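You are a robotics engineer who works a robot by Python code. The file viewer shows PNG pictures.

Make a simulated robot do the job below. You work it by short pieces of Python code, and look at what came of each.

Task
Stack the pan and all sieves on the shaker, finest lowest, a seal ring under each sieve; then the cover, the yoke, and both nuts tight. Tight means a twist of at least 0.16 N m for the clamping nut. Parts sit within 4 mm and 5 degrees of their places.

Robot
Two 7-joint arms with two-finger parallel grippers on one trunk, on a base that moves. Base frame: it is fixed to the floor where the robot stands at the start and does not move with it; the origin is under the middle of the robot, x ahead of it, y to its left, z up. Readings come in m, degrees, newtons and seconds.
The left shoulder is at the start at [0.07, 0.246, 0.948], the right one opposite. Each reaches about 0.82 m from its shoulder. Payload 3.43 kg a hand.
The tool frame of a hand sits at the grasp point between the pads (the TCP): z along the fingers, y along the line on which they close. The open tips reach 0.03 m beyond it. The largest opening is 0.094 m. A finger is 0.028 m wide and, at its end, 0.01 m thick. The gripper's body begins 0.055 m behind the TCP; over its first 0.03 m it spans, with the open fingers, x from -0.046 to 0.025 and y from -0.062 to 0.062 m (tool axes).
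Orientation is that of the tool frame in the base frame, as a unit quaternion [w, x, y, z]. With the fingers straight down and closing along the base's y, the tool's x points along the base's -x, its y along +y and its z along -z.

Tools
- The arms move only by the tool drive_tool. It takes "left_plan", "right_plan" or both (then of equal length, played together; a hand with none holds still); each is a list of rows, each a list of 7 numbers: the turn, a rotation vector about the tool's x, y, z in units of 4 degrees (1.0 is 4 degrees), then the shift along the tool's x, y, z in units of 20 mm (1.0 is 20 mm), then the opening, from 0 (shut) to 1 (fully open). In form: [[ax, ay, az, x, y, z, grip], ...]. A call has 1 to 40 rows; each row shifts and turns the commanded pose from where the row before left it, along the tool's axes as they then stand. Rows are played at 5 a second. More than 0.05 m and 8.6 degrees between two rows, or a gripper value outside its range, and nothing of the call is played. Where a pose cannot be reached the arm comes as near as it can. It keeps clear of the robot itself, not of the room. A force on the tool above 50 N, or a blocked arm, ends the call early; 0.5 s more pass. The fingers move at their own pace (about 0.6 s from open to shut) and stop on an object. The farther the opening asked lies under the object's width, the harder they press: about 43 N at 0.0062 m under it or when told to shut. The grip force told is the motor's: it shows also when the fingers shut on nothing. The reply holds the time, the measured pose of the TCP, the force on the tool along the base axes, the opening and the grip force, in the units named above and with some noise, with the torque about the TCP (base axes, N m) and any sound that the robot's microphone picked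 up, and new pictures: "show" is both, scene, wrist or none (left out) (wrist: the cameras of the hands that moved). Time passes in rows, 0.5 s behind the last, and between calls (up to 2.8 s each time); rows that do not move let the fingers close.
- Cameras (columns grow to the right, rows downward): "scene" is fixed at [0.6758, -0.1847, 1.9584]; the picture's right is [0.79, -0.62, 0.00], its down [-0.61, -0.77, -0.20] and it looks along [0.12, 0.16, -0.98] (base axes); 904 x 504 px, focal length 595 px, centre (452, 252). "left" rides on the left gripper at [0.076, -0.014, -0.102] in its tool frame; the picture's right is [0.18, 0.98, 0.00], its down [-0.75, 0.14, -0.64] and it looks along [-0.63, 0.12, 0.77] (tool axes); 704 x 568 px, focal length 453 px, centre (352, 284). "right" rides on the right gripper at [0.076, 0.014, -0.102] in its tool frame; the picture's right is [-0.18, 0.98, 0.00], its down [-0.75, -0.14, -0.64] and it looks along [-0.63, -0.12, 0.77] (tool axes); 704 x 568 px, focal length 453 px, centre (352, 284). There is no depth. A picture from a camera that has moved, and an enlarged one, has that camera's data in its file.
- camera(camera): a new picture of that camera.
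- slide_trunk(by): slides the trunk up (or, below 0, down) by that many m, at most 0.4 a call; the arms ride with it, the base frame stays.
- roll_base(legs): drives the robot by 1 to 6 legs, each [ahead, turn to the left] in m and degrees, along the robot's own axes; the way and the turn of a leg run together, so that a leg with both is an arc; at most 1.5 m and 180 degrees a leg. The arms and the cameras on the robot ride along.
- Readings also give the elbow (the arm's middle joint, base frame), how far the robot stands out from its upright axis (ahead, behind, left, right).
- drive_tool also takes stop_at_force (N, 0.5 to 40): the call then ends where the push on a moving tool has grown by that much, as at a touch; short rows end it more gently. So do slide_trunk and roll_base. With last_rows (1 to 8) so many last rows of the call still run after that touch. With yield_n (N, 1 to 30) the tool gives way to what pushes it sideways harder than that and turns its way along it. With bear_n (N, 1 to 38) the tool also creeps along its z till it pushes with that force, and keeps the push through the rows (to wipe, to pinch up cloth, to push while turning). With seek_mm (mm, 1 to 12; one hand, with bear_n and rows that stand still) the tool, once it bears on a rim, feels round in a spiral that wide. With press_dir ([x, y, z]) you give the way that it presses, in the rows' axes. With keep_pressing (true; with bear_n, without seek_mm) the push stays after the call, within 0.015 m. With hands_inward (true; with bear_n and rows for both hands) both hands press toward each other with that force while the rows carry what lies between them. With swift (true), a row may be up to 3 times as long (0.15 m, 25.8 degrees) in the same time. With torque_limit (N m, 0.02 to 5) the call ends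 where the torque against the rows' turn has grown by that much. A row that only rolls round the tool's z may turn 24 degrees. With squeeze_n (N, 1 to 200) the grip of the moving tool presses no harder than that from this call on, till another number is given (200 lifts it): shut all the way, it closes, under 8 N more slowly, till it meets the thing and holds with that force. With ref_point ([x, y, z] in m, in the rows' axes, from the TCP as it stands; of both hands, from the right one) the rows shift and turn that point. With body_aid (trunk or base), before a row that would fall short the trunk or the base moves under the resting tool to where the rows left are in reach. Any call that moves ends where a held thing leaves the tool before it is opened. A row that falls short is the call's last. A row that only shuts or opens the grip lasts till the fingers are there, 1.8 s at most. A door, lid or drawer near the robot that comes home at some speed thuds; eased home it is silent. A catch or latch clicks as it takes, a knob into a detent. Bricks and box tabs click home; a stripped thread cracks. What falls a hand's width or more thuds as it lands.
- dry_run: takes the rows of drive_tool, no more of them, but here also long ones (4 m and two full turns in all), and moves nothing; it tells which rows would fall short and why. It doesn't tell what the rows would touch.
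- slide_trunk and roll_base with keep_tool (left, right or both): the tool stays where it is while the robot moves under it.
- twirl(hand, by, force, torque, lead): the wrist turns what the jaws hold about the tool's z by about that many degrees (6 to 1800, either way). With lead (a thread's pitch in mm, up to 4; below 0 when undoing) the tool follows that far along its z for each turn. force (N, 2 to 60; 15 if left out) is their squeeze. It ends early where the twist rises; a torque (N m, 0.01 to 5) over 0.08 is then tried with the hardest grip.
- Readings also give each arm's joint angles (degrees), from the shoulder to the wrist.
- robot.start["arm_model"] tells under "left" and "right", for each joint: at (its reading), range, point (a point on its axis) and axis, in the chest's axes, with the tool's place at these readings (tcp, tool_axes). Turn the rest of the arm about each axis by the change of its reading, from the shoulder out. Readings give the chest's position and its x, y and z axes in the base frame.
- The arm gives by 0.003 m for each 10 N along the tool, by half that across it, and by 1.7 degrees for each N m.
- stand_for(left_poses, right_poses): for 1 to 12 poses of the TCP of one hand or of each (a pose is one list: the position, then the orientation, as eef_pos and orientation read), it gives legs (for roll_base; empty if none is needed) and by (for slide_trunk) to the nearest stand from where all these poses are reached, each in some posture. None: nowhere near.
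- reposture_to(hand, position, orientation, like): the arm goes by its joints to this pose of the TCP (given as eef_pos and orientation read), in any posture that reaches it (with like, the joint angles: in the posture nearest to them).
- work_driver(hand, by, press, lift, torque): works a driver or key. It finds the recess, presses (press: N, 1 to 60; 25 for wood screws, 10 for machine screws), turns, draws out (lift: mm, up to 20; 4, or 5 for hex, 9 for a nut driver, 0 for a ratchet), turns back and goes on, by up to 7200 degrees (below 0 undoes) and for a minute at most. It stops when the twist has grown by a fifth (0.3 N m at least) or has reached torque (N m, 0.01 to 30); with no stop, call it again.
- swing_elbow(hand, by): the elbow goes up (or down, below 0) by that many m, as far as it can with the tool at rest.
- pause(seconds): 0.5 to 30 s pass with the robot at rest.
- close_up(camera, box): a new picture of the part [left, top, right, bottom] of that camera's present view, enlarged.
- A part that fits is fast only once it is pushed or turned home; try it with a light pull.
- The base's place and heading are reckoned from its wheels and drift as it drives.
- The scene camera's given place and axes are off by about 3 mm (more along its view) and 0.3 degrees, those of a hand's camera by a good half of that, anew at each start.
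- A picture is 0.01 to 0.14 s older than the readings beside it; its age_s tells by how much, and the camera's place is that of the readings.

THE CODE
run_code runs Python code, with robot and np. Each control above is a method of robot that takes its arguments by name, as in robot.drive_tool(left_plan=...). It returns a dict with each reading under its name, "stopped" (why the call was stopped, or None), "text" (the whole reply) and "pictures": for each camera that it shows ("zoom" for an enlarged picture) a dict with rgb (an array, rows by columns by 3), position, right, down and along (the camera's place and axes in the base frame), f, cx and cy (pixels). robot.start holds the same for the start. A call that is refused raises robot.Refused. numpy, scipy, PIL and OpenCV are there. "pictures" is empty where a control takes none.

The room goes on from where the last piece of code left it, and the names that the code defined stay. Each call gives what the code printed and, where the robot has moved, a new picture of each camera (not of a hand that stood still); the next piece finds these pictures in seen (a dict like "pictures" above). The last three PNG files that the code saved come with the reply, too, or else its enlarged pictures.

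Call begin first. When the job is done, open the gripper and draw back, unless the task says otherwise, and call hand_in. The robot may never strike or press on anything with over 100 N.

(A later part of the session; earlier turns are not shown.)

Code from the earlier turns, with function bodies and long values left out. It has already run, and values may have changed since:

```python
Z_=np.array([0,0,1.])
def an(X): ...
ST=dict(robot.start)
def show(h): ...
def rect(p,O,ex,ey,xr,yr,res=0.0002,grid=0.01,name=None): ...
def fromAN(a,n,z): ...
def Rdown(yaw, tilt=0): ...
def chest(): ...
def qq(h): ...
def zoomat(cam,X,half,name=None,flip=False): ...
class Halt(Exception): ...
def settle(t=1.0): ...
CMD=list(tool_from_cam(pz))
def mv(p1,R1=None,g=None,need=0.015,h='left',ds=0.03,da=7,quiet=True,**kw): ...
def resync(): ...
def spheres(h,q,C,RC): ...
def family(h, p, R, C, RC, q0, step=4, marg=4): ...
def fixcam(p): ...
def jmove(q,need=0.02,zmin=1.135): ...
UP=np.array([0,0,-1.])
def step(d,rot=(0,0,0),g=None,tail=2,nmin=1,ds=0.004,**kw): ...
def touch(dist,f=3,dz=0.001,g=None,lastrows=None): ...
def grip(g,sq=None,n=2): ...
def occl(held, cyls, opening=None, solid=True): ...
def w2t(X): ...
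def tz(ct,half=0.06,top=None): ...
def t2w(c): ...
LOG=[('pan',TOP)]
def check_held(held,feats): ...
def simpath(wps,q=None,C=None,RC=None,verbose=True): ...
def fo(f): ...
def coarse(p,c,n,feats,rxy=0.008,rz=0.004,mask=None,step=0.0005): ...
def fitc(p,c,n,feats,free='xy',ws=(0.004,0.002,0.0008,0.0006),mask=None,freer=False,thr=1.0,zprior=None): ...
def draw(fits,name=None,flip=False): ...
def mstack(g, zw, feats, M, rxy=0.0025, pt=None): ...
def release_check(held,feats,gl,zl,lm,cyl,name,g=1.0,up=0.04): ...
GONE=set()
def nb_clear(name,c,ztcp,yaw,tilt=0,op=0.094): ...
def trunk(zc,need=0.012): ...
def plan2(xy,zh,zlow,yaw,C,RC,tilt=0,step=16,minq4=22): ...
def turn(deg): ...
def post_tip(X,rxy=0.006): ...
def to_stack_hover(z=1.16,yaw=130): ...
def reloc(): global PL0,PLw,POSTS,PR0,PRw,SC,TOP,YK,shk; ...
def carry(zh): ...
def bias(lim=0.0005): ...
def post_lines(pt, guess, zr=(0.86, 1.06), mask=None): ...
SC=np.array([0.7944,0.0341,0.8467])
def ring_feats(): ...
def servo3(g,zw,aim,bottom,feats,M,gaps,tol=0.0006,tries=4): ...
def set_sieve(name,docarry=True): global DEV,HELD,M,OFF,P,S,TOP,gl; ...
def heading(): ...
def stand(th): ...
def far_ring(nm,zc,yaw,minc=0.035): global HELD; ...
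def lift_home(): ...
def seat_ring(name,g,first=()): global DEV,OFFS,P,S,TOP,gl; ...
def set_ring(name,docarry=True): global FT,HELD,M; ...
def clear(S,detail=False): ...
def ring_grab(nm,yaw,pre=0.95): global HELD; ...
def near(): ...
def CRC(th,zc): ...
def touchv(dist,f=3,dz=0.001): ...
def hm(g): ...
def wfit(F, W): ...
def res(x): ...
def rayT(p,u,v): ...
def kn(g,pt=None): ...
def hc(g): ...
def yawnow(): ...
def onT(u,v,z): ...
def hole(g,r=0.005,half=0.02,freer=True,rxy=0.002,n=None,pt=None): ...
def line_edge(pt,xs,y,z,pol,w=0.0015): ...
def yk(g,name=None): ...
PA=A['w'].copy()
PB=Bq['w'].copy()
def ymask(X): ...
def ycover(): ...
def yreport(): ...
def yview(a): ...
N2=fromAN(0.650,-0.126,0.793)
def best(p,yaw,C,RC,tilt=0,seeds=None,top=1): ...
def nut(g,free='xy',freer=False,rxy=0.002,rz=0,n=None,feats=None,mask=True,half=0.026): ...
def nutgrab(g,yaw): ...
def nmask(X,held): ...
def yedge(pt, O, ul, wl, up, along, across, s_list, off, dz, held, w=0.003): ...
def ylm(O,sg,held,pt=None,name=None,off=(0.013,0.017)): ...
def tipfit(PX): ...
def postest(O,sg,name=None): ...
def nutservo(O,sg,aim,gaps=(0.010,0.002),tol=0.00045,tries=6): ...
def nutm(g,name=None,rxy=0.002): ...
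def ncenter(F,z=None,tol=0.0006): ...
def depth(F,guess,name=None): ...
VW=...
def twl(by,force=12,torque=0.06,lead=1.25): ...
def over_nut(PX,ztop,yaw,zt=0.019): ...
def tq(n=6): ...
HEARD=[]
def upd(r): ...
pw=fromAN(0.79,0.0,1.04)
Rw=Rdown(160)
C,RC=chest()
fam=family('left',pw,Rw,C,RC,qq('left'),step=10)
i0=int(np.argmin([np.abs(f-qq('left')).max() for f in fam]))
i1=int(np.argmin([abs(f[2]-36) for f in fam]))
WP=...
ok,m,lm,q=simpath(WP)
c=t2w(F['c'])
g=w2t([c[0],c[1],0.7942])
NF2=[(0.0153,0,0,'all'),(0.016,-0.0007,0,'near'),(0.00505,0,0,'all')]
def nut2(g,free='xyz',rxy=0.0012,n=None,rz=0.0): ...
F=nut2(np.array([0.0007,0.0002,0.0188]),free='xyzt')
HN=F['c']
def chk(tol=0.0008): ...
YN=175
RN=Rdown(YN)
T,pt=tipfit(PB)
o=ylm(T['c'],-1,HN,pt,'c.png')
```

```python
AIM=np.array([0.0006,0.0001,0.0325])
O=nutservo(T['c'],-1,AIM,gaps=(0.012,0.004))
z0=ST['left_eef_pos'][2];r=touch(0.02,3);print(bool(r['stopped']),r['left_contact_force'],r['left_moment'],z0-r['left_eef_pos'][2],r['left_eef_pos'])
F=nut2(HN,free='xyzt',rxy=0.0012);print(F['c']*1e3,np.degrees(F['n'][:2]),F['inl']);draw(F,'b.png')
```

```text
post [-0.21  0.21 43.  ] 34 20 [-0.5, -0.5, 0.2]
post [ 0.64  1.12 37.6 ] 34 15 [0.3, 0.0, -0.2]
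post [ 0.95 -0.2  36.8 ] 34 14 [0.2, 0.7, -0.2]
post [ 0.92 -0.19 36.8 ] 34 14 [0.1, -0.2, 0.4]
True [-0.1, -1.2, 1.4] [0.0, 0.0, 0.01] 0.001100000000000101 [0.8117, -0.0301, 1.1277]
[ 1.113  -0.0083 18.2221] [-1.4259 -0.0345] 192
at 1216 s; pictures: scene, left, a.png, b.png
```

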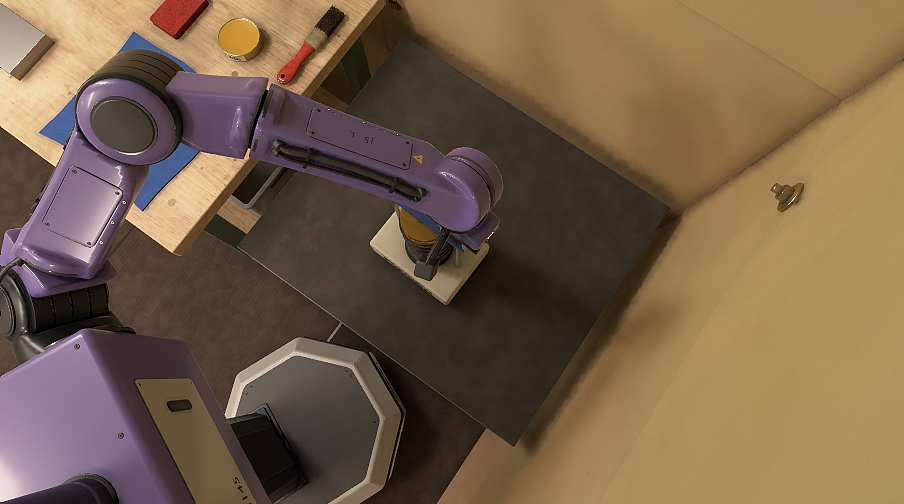

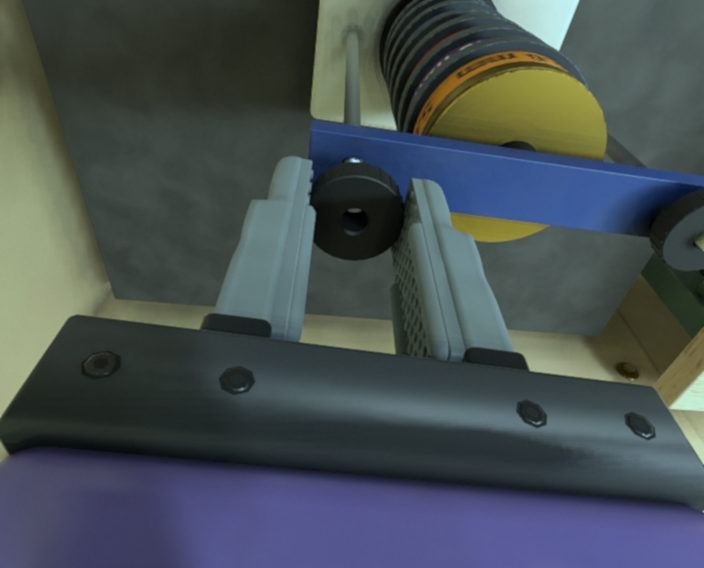

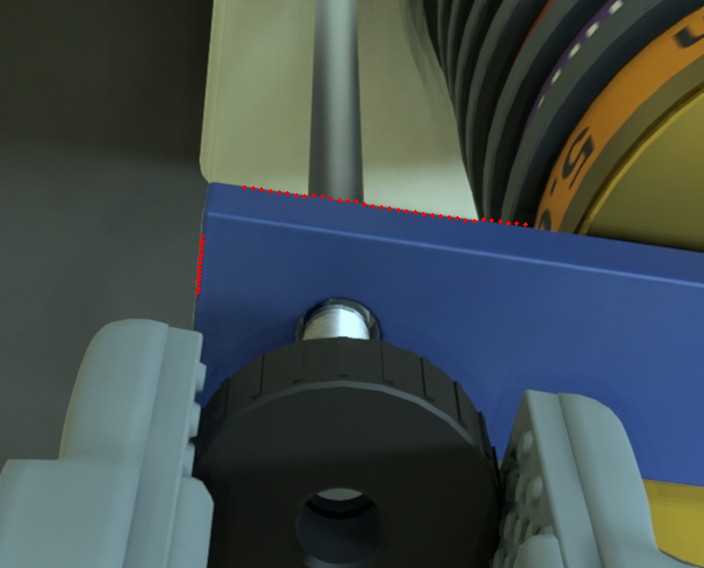

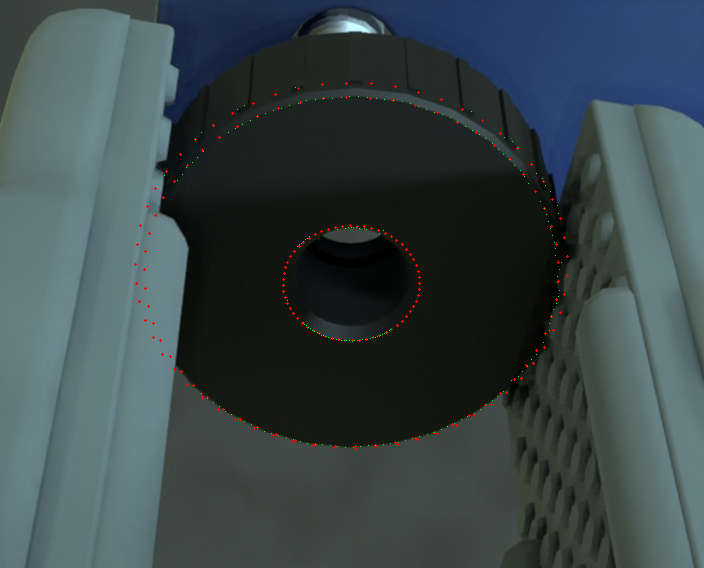

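```python
O=postest(O,-1,'a.png');print(settle(0.6)['left_mean force'])
step([0,0,-0.002]);O=postest(O,-1,'a.png')
```

```text
post [-0.6  -0.58 35.7 ] 34 14 [-0.1, -1.2, 1.4]
[-0.34, -0.97, 0.23]
post [ 0.68 -0.   36.29] 34 11 [-0.2, 0.3, 0.1]
at 1217 s; pictures: scene, a.png
```

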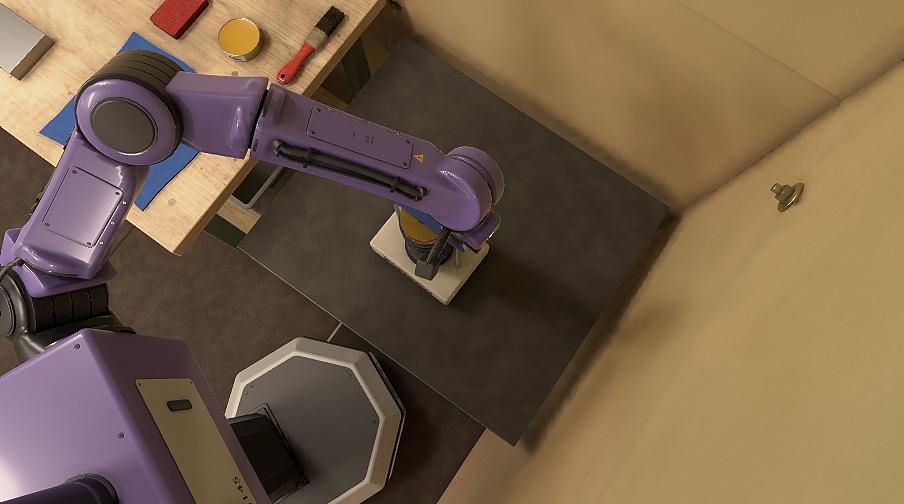

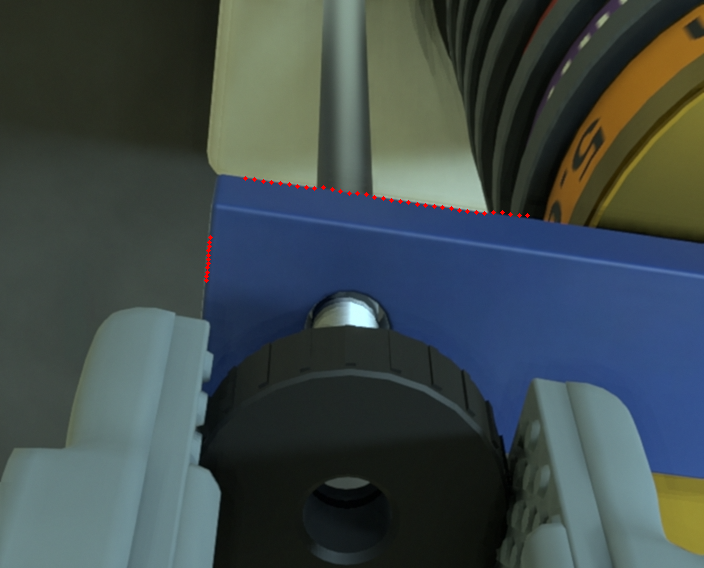

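```python
z0=ST['left_eef_pos'][2];r=touch(0.02,3);print(bool(r['stopped']),r['left_contact_force'],r['left_moment'],z0-r['left_eef_pos'][2],r['left_eef_pos'])
O=postest(O,-1,'a.png');print(settle(0.6)['left_mean force'])
F=nut2(HN,free='xyzt',rxy=0.0012);print(F['c']*1e3,np.degrees(F['n'][:2]),F['inl']);draw(F,'b.png')
```

```text
True [-0.9, -0.8, -1.1] [-0.05, 0.02, 0.0] 0.0033000000000000806 [0.8116, -0.0315, 1.125]
post [ 0.06  0.11 33.  ] 34 11 [-0.9, -0.8, -1.1]
[-1.69, -1.77, -0.84]
[ 1.1448 -0.0031 18.1678] [-1.4908  0.0694] 192
at 1220 s; pictures: scene, a.png, b.png
```

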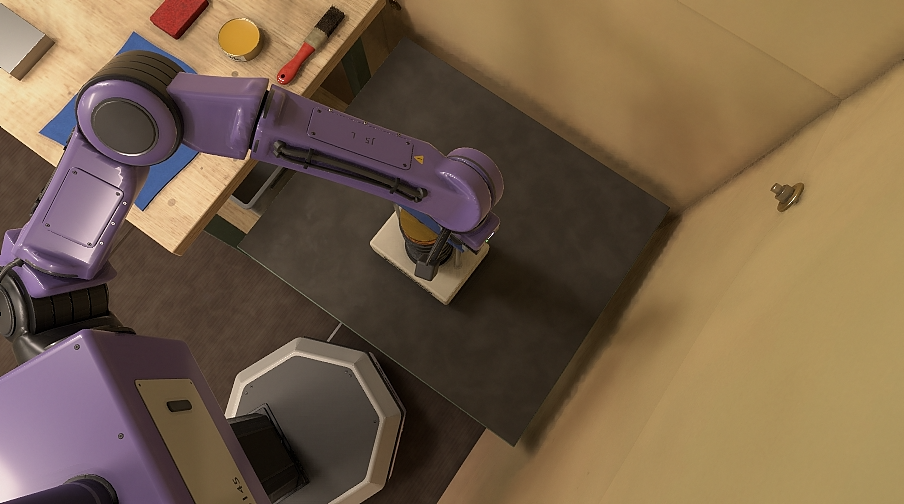

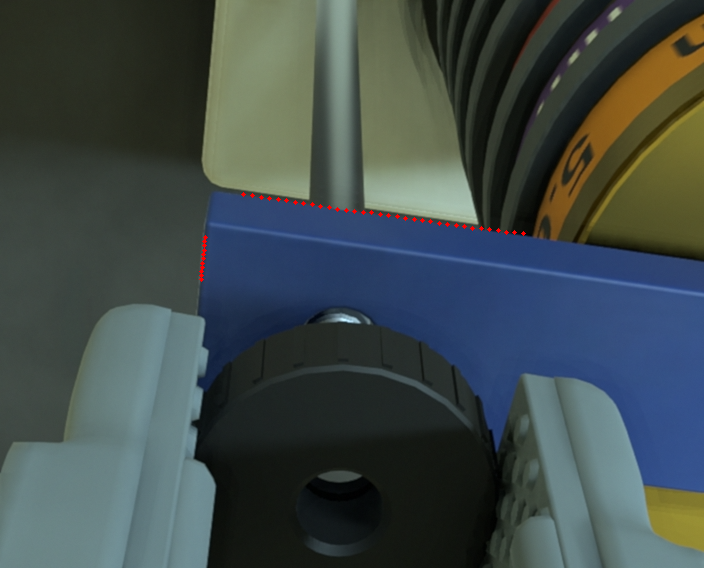

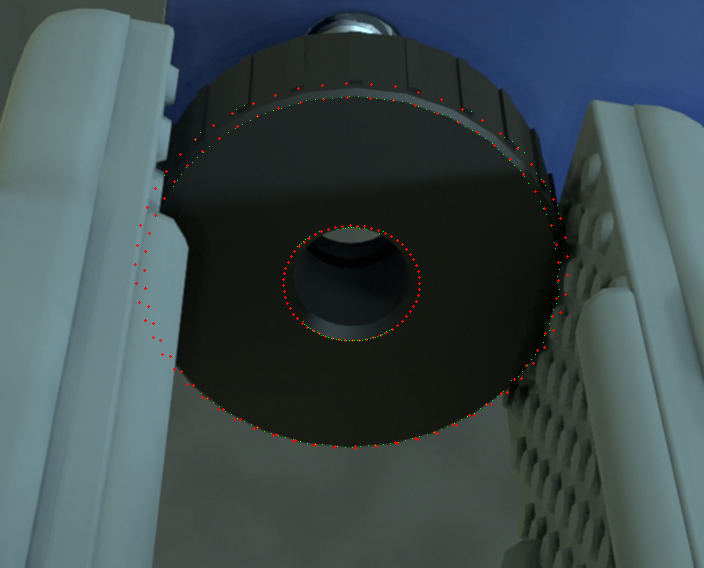

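```python
for k in range(4):
    f=np.array(settle(0.6)['left_mean force']);f[2]=0
    d=CMD[1].T@(f*0.0002)
    z0=ST['left_eef_pos'][2];zend=1.1105
    n=int(np.ceil((z0-zend)/0.001))
    r=upd(robot.drive_tool(left_plan=[[0,0,0,float(d[0]/0.02),float(d[1]/0.02),0.02,0]]+[[0,0,0,0,0,0.05,0]]*n,stop_at_force=4.5));resync();CMD[1]=RN
    print(bool(r['stopped']),r['left_contact_force'],'dz %.4f'%(z0-r['left_eef_pos'][2]),r['left_eef_pos'])
    if r['left_eef_pos'][2]<1.1145: break
print(settle(0.6)['left_mean force'])
F=nut2(HN,free='xyzt',rxy=0.0012);print(F['c']*1e3,np.degrees(F['n'][:2]),F['inl']);draw(F,'b.png')
```

```text
True [0.0, -0.8, 1.5] dz 0.0125 [0.8122, -0.0319, 1.1128]
[-1.09, -1.25, 0.34]
[ 0.8422  0.0591 18.8637] [-0.8597 -0.0977] 256
at 1224 s; pictures: scene, left, b.png
```

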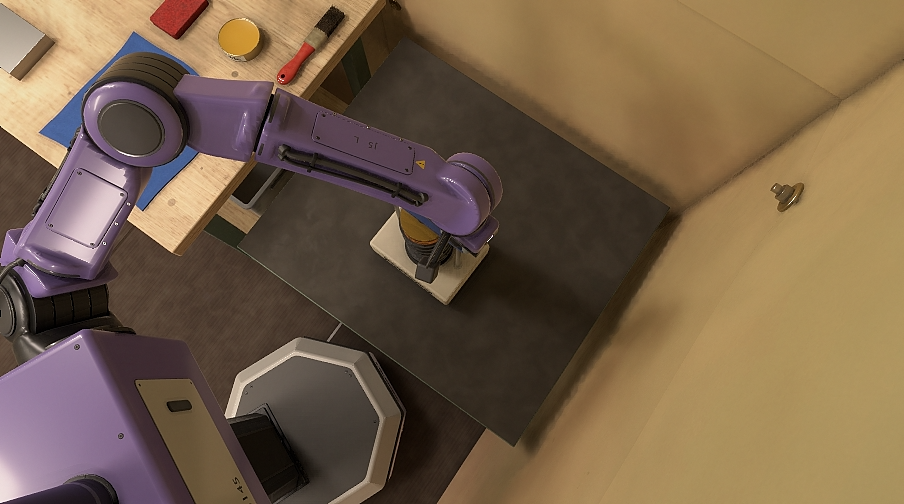

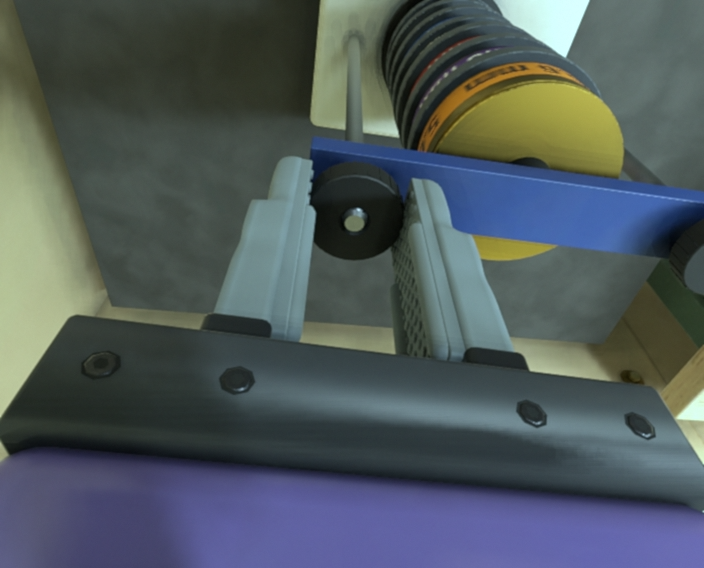

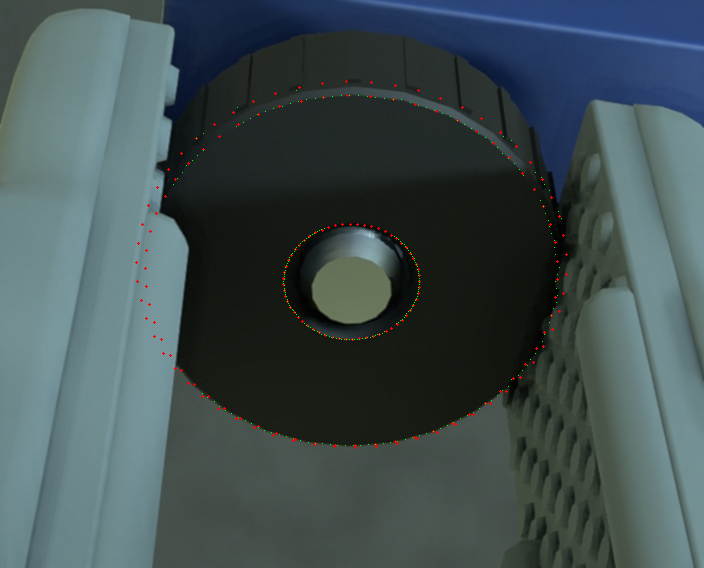

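```python
grip(0.40,n=3);grip(0.48,n=1)
F=nutm(np.array([0.0008,0.0001,0.0188]));F=ncenter(F,0.0185);h0=depth(F,0.001,'a.png')
r=twl(270)
F=nutm(F['c'],rxy=0.003);h1=depth(F,h0+0.001,'b.png')
```

```text
open 0.0376 gf 0.0 F [0.0, 0.3, 0.1] None
open 0.0455 gf 0.0 F [-0.7, -0.6, -0.5] None
nut [ 1.13 -0.19 19.31] 272 277 world [ 0.8105 -0.0321  1.0937] yaw 175.3
nut [-0.16 -0.1  19.13] 265 272 world [ 0.8109 -0.0317  1.0929] yaw 175.3
tip above nut top 1.05 mm lateral [ 0.    0.01 -0.  ] 158 158
time_s: 1237.2
left_eef_pos: [0.8102, -0.0316, 1.1114]
left_contact_force: [0.5, -0.5, -0.6]
left_mean force: [-0.32, -0.29, -0.76]
left_moment: [-0.01, 0.04, -0.01]
left_opening: 0.0479
left_gripper_force: 0.1
left_joint angles: [115.1, 22.8, 64.0, 83.9, -37.1, -92.7, -171.0]
fingers rolled: 270.0
strokes: 2
nut [-0.06 -0.05 19.06] 284 286 world [ 0.8101 -0.0315  1.0927] yaw -94.8
tip above nut top 2.00 mm lateral [0.   0.01 0.  ] 157 157
at 1237 s; pictures: scene, left, a.png, b.png
```

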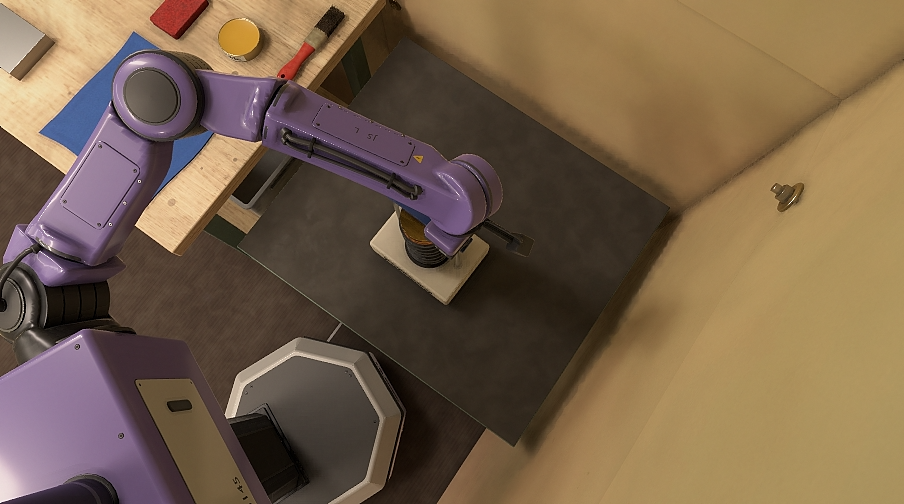

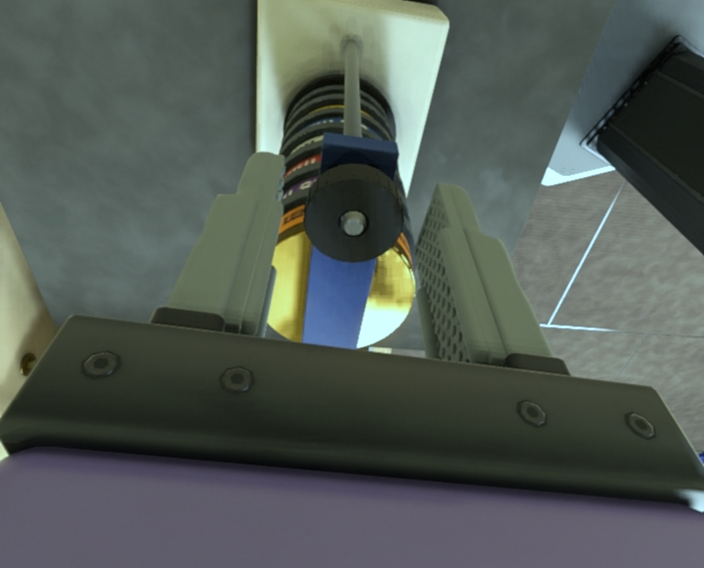

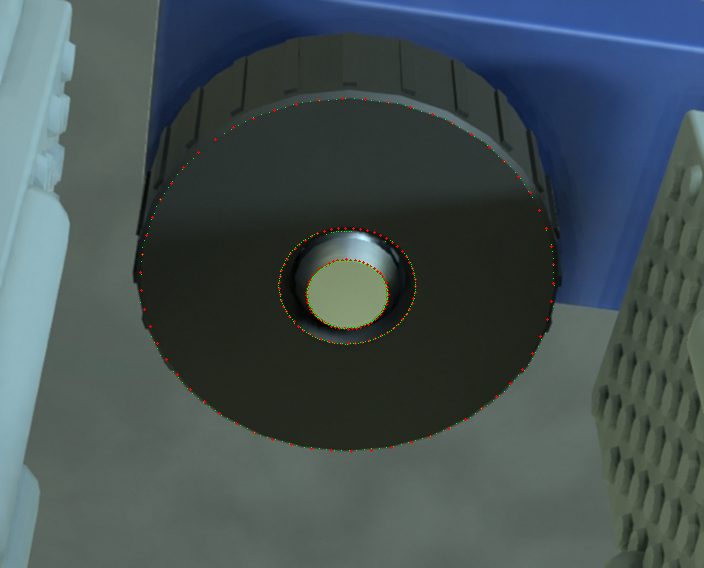

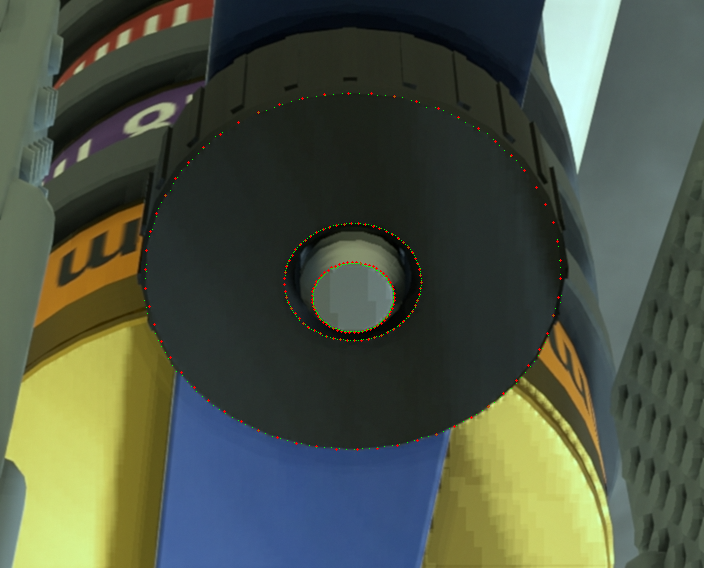

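```python
tot=270;h=h1
for k in range(3):
    r=twl(720 if k==0 else 600)
    tot+=r['fingers rolled']
    F=nutm(F['c'],rxy=0.003);h=depth(F,h+r['fingers rolled']/360*0.00125,'b.png');print('total',tot)
    if r['stopped'] or h>0.0075: break
```

```text
time_s: 1293.6
left_eef_pos: [0.8119, -0.0311, 1.1096]
left_contact_force: [-0.3, 0.8, 0.1]
left_mean force: [0.15, -0.38, -0.39]
left_moment: [0.01, -0.04, -0.02]
left_opening: 0.0472
left_gripper_force: 0.1
left_joint angles: [116.0, 22.1, 62.3, 83.6, -36.1, -91.7, -171.9]
fingers rolled: 720.0
strokes: 5
nut [ 0.8   0.66 19.29] 251 253 world [ 0.8115 -0.0323  1.0901] yaw -94.7
tip above nut top 4.39 mm lateral [-0.01 -0.05 -0.  ] 151 151
total 990.0
time_s: 1339.9
left_eef_pos: [0.8101, -0.0306, 1.1067]
left_contact_force: [0.3, -0.1, 0.3]
left_mean force: [-0.27, 0.33, -0.19]
left_moment: [0.03, -0.03, 0.0]
left_opening: 0.0453
left_gripper_force: 0.1
left_joint angles: [126.2, 15.3, 47.0, 84.1, -25.7, -79.8, -29.0]
fingers rolled: 429.0
strokes: 5
stopped: the twist at the wrist rose to the torque asked for
nut [ 0.42  0.1  19.  ] 217 228 world [ 0.8103 -0.0306  1.0877] yaw 58.9
tip above nut top 5.93 mm lateral [0.   0.01 0.  ] 159 159
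total 1419.0
at 1340 s; pictures: scene, left, b.png
```

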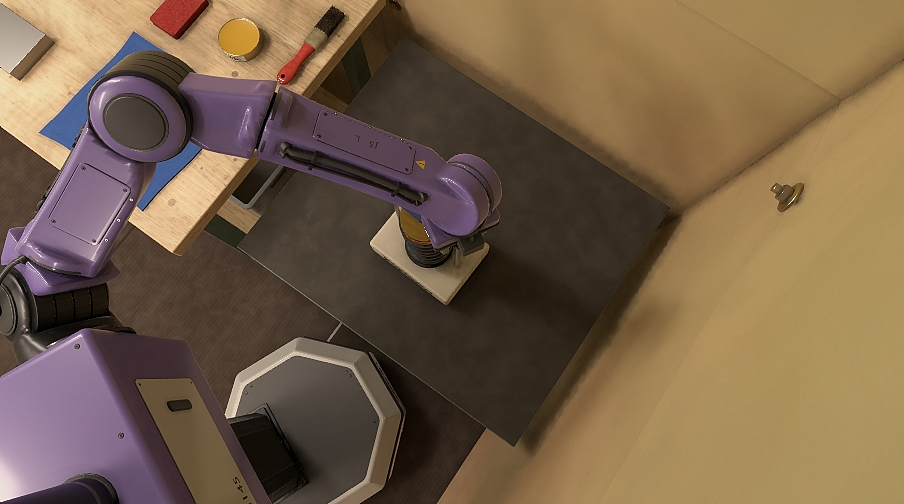

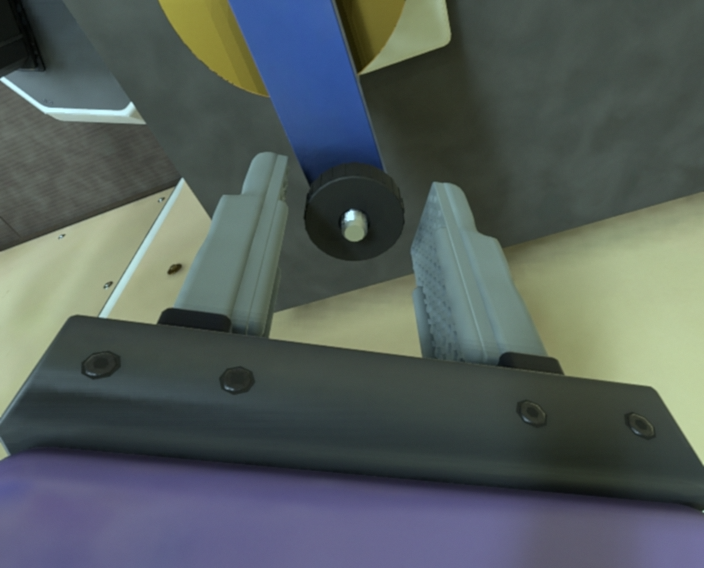

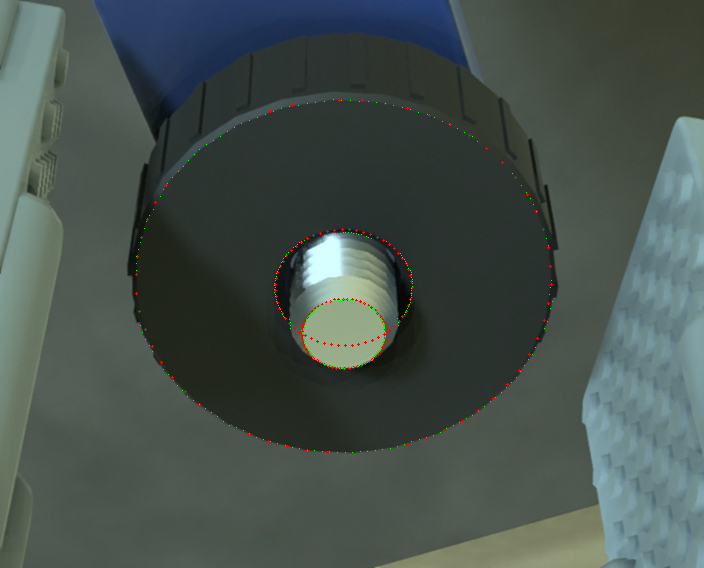

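```python
def tighten(target=0.26,dstep=3,maxdeg=45,sq=25):
    m0,s,f=tq(8);print('open',m0.round(3))
    grip(0.38,n=2);grip(0,sq,n=4);m,s,f=tq(5);print('gripped',m.round(3),f.round(2));y0=yawnow();T=0
    for k in range(int(maxdeg/dstep)):
        step([0,0,0],rot=(0,0,dstep),tail=1);m1=ST['left_moment'][2];m,s,f=tq(5);T=m[2]-m0[2]
        print('turned %.1f'%((y0-yawnow()+180)%360-180),'first %.2f'%m1,'mean',m.round(3),'F',f.round(2),ST['left_opening'])
        if T>=target: break
    return T
T2=tighten()
F=nutm(F['c'],rxy=0.002);h=depth(F,0.006,'b.png');print(HEARD)
```

```text
open [0.015 0.    0.   ]
open 0.0352 gf 0.0 F [0.4, 0.2, 0.7] None
open 0.0306 gf 23.5 F [-0.5, -0.4, 1.0] None
gripped [-0.004  0.004 -0.008] [-0.09  0.14  0.27]
turned 2.8 first 0.15 mean [-0.006 -0.026  0.152] F [-0.32  0.11  0.31] 0.0305
turned 5.7 first 0.11 mean [-0.008  0.01   0.072] F [-0.83  0.1  -0.24] 0.0304
turned 8.9 first 0.06 mean [-0.006  0.01   0.06 ] F [-1.11  0.17 -0.04] 0.0299
turned 12.0 first -0.03 mean [0.004 0.042 0.004] F [-1.06 -0.04 -0.07] 0.0297
turned 15.0 first 0.20 mean [ 0.    -0.014  0.116] F [-1.13 -0.02  0.12] 0.0292
turned 17.7 first 0.26 mean [ 0.01  -0.024  0.152] F [-1.25  0.02 -0.02] 0.0292
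turned 20.9 first 0.26 mean [-0.016  0.012  0.184] F [-1.28  0.03 -0.2 ] 0.0292
turned 23.4 first 0.28 mean [-0.026  0.004  0.212] F [-1.38  0.23  0.01] 0.0292
turned 26.8 first 0.32 mean [-0.024 -0.006  0.226] F [-1.29  0.23 -0.01] 0.0291
turned 29.8 first 0.31 mean [-0.118 -0.016  0.24 ] F [-2.39 -1.31  0.05] 0.0291
turned 32.2 first 0.53 mean [0.09  0.052 0.498] F [-0.72  0.09  0.1 ] 0.0292
nut [ 0.32  0.23 19.55] 167 179 world [ 0.8106 -0.0307  1.088 ] yaw 26.5
tip above nut top 6.05 mm lateral [0. 0. 0.] 159 159
[]
at 1385 s; pictures: scene, left, b.png
```

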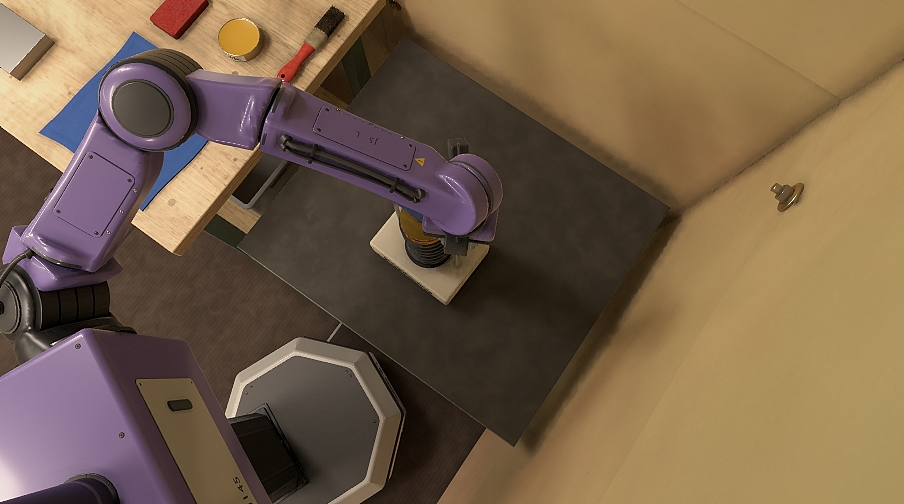

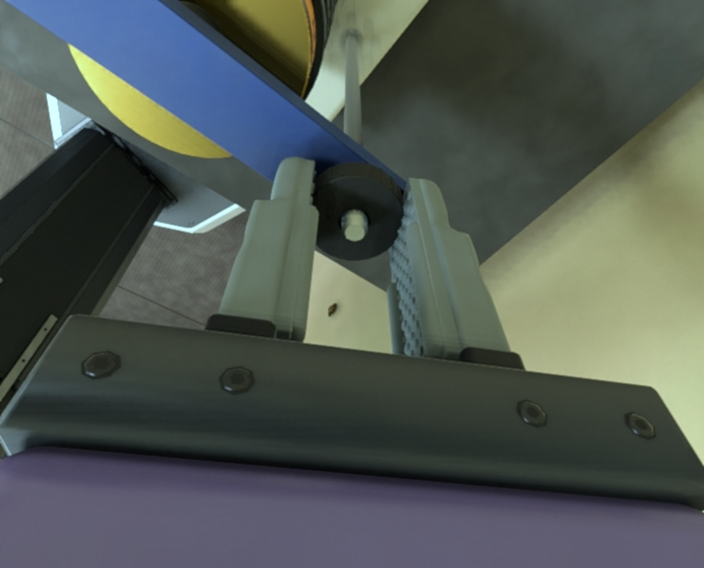

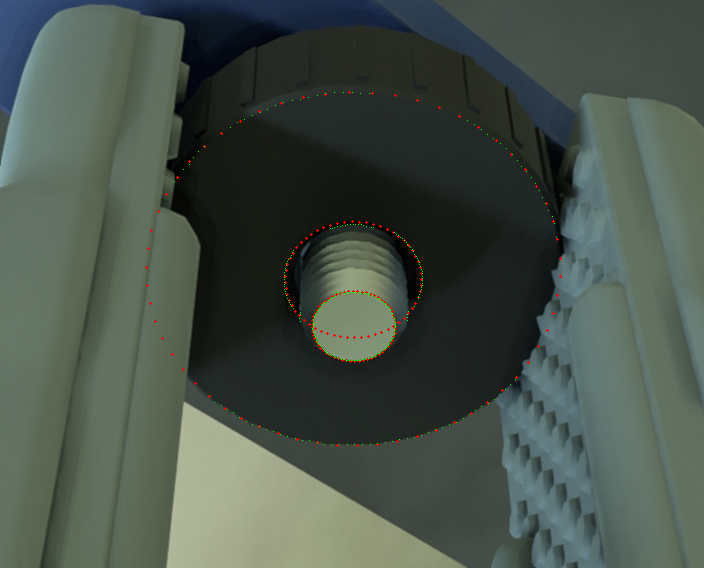

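```python
grip(0.40,n=3);grip(0.5,n=1);resync();CMD[1]=Rdown(yawnow())
mv([CMD[0][0],CMD[0][1],1.16],need=0.01,ds=0.012)
mv([PA[0],PA[1],1.16],Rdown(125),need=0.02,ds=0.02,da=8)
F=over_nut(PA,1.0885,125,zt=0.019);h=depth(F,0.006,'a.png')
T1=tighten(target=0.24,dstep=2,maxdeg=24)
F=nutm(F['c'],rxy=0.002);h=depth(F,0.006,'b.png');print(HEARD)
```

```text
open 0.0379 gf 0.1 F [0.2, -0.2, -0.4] None
open 0.0468 gf 0.1 F [0.4, -0.6, 0.2] None
nut [-0.07  1.31 43.75] 223 224 world [0.7754 0.1003 1.0893] yaw 125.2
nut [ 1.25 -0.43 36.5 ] 230 233 world [0.7758 0.101  1.0892] yaw 125.2
nut [-0.03  0.36 34.49] 231 232 world [0.7767 0.101  1.0882] yaw 125.2
nut [-0.13  1.46 22.81] 236 241 world [0.7764 0.1001 1.0886] yaw 125.2
nut [ 0.34 -1.05 19.48] 243 245 world [0.7767 0.1    1.0883] yaw 125.2
nut [ 0.28  0.3  19.4 ] 236 242 world [0.776  0.1006 1.0884] yaw 125.2
tip above nut top 5.91 mm lateral [ 0.    0.01 -0.  ] 158 158
open [-0.006 -0.004 -0.004]
open 0.0357 gf 0.0 F [0.3, 0.6, -0.3] None
open 0.029 gf 21.8 F [0.5, 0.3, 0.1] None
gripped [0.012 0.062 0.14 ] [0.1  0.07 0.31]
turned 1.3 first 0.52 mean [-0.034  0.134  0.442] F [ 0.31 -0.15  0.37] 0.0291
nut [ 0.19  0.1  19.53] 180 187 world [0.7762 0.0999 1.0876] yaw 124.0
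tip above nut top 6.02 mm lateral [ 0.    0.01 -0.  ] 159 159
[]
at 1410 s; pictures: scene, left, a.png, b.png
```

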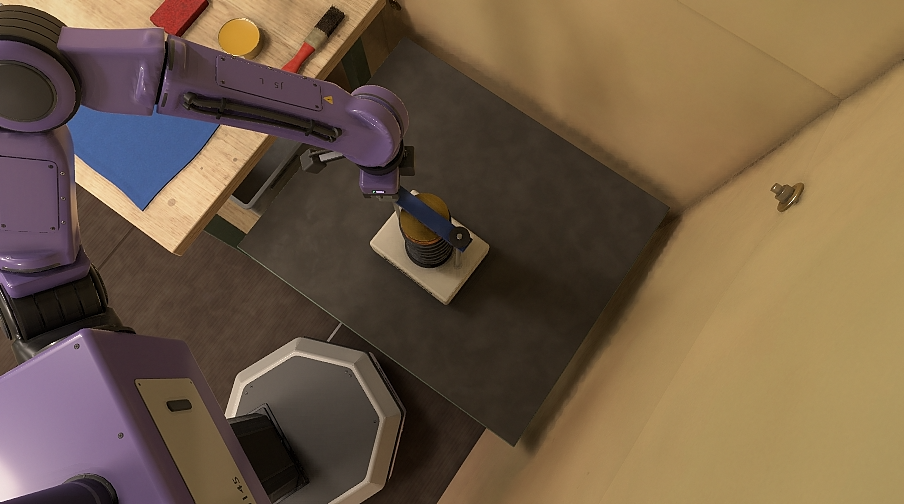

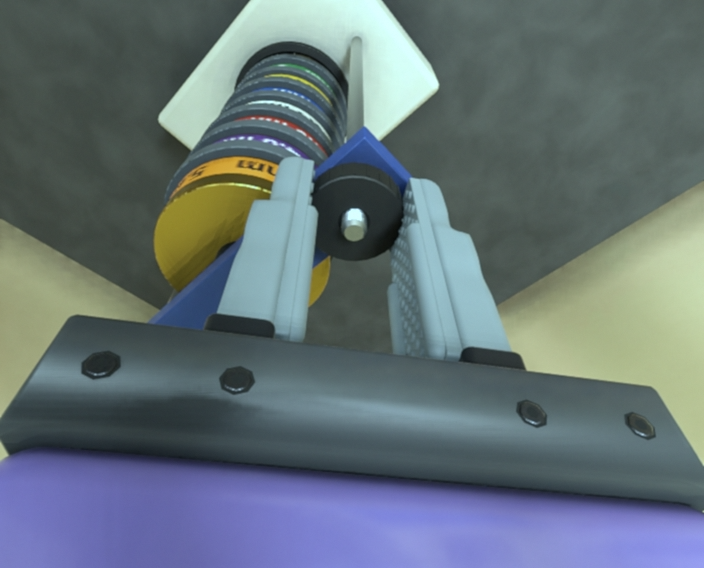

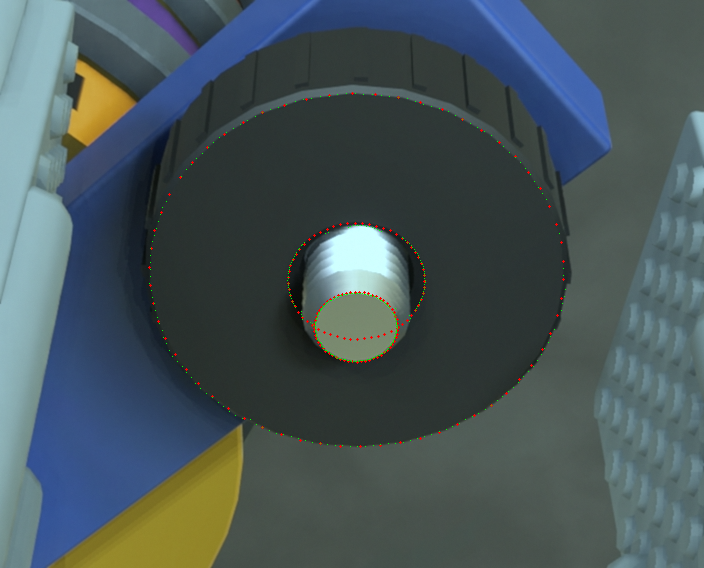

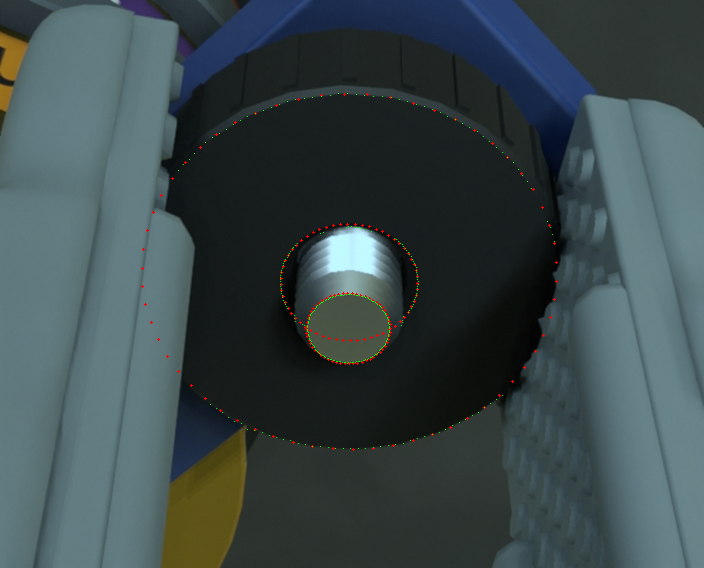

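```python
grip(0.40,n=3);grip(0.5,n=1);resync();CMD[1]=Rdown(yawnow())
mv([CMD[0][0],CMD[0][1],1.16],need=0.01,ds=0.012)
yw=40;e=np.array([np.cos(np.radians(yw)),np.sin(np.radians(yw))])
V2=[(fromAN(0.772+0.09*e[0],-0.132+0.09*e[1],1.155),Rdown(yw,-15)),(fromAN(0.772+0.12*e[0],-0.15+0.12*e[1],1.07),Rdown(yw,-50))]
ok,m,lm,q=simpath(V2);assert ok and m>0.03
for p,R in V2: mv(p,R,g=1.0,need=0.03,ds=0.02,tail=1)
show('left');zoomat('left',[SC[0],SC[1],1.07],0.08,'a.png',flip=True);zoomat('left',[SC[0],SC[1],0.97],0.17,'b.png',flip=True);zoomat('scene',[SC[0],SC[1],1.0],0.16,'c.png');print(HEARD)
```

```text
open 0.037 gf 0.0 F [-0.2, 0.1, 0.2] None
open 0.0469 gf 0.1 F [-0.1, 0.3, 0.3] None
[ 0.841 -0.074  1.155] True [130.  47.  45.  83. -17. -99. -65.] clear 0.082 lim 20
[ 0.864 -0.073  1.07 ] True [ 101.   41.   53.   51.   21. -119.  -79.] clear 0.109 lim 42
left p [0.8469 0.1826 1.0698] an [ 0.8633 -0.073   1.0698] z [-0.418 -0.645 -0.639] y [ 0.835 -0.55   0.009] F [0.7, 0.9, -0.2] M [-0.01, 0.01, 0.0] open 0.0938 0.0 
   q [101.3, 41.3, 51.4, 51.1, 22.0, -118.3, -79.9] elbow an [0.672 0.135 1.281] chest [0.2582, -0.0585, 1.2539]
[]
at 1419 s; pictures: scene, left, a.png, b.png, c.png
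```

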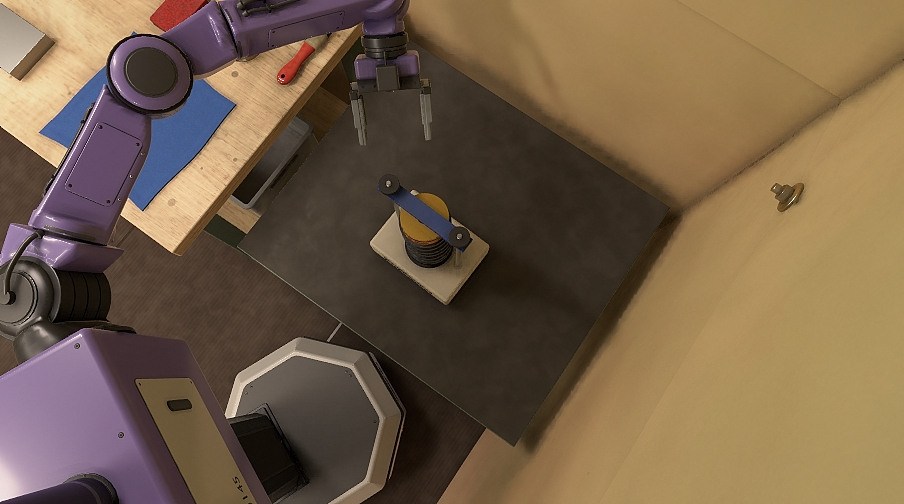

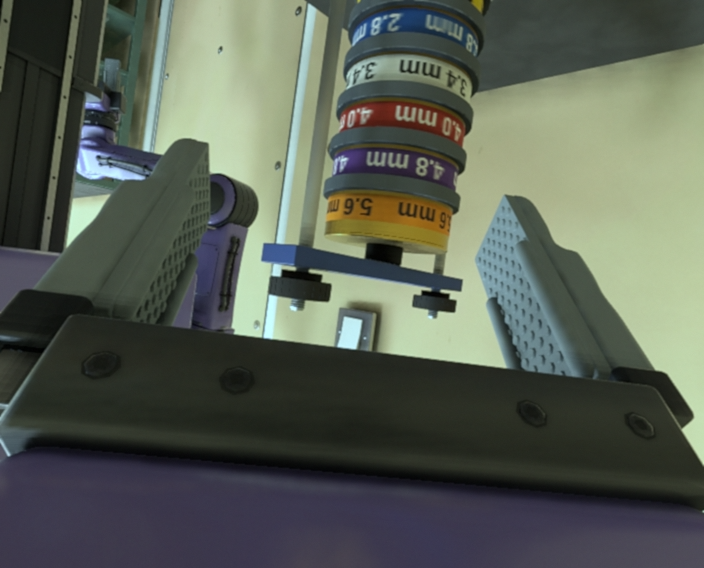

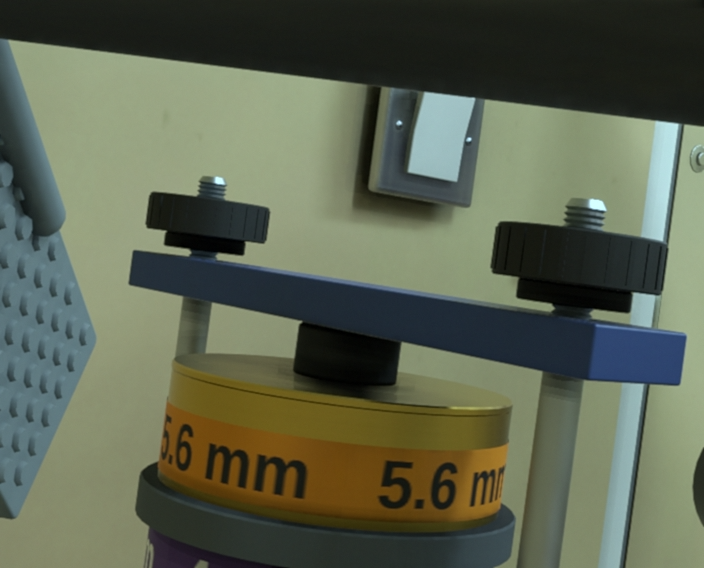

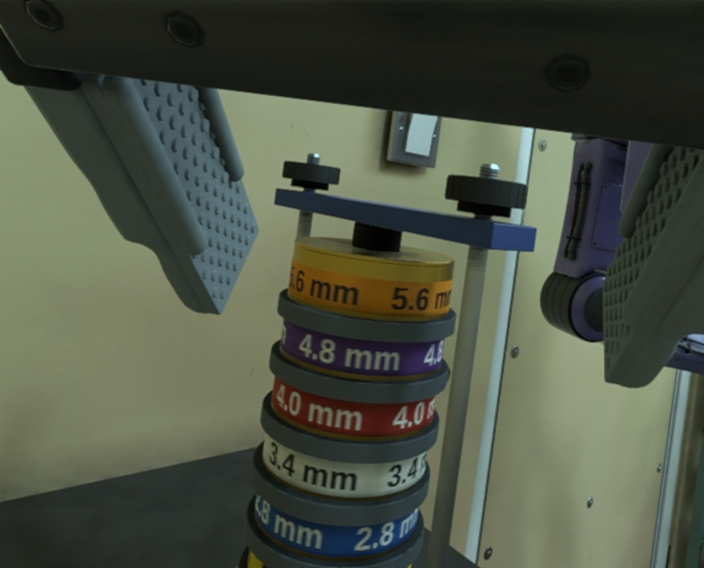

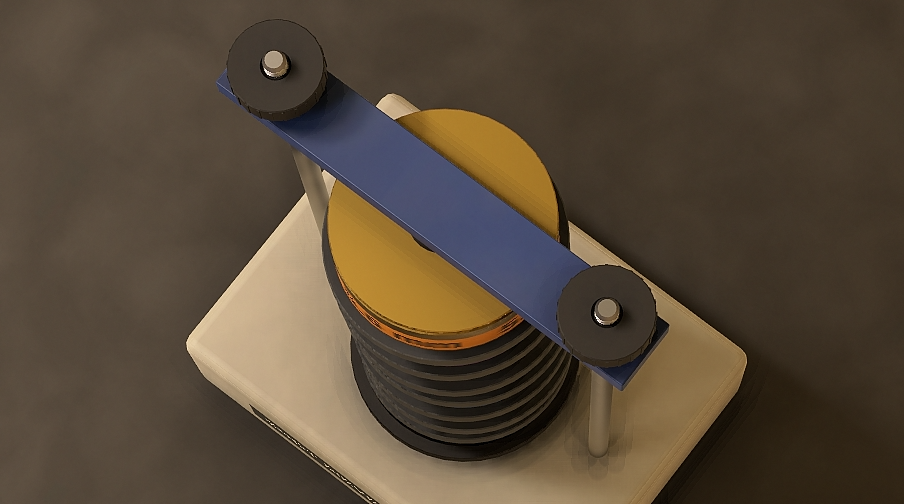

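```python
V3=(fromAN(0.89,-0.05,1.0),Rdown(50,-42));ok,m,lm,q=simpath([V3]);assert ok and m>0.03
mv(*V3,need=0.03,ds=0.02,tail=2)
P=fixcam(zoomat('left',[SC[0],SC[1],0.95],0.17))
v=np.array(P['position'])-np.array([0.7932,0.0345,0]);v[2]=0;v/=np.linalg.norm(v);ex=np.cross(Z_,v)
O=np.array([0.7932,0.0345,0.0])+v*0.0428
im=rect(P,O,ex,Z_,(-0.06,0.06),(0.82,1.10),res=0.0003,grid=0,name='a.png')
col=im[:,190:210].astype(float).mean(1);zs=1.10-np.arange(len(col))*0.0003
gray=(np.abs(col[:,0]-col[:,1])<14)&(col[:,2]>=col[:,0]+3)&(col[:,2]-col[:,0]<25)&(col.mean(1)<100)&(col.mean(1)>25)
runs=[];s=None
for i,g_ in enumerate(gray):
    if g_ and s is None:s=i
    if not g_ and s is not None:
        if i-s>12: runs.append((round(zs[s],4),round(zs[i],4)))
        s=None
print(runs,np.diff([r_[1] for r_ in runs])*1e3)
print([(n_,round(float(t[2]),4)) for n_,t in LOG])
```

```text
[ 0.89 -0.05  1.  ] True [  97.   42.   48.   49.   11. -101.  -88.] clear 0.113 lim 47
[(np.float64(1.0115), np.float64(1.0076)), (np.float64(1.0043), np.float64(0.998)), (np.float64(0.9953), np.float64(0.9881)), (np.float64(0.9698), np.float64(0.9623)), (np.float64(0.9446), np.float64(0.935)), (np.float64(0.9194), np.float64(0.9107)), (np.float64(0.8936), np.float64(0.8849)), (np.float64(0.8681), np.float64(0.8582))] [ -9.6  -9.9 -25.8 -27.3 -24.3 -25.8 -26.7]
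[('pan', 0.8642), ('ring1', 0.8654), ('green', 0.8899), ('ring2', 0.8916), ('yellow', 0.9159), ('ring3', 0.9178), ('blue', 0.9419), ('ring4', 0.9433), ('white', 0.9668), ('ring5', 0.9695), ('red', 0.9941), ('ring6', 0.9958), ('purple', 1.0203), ('ring7', 1.021), ('orange', 1.0455)]
at 1420 s; pictures: scene, left, a.png
```

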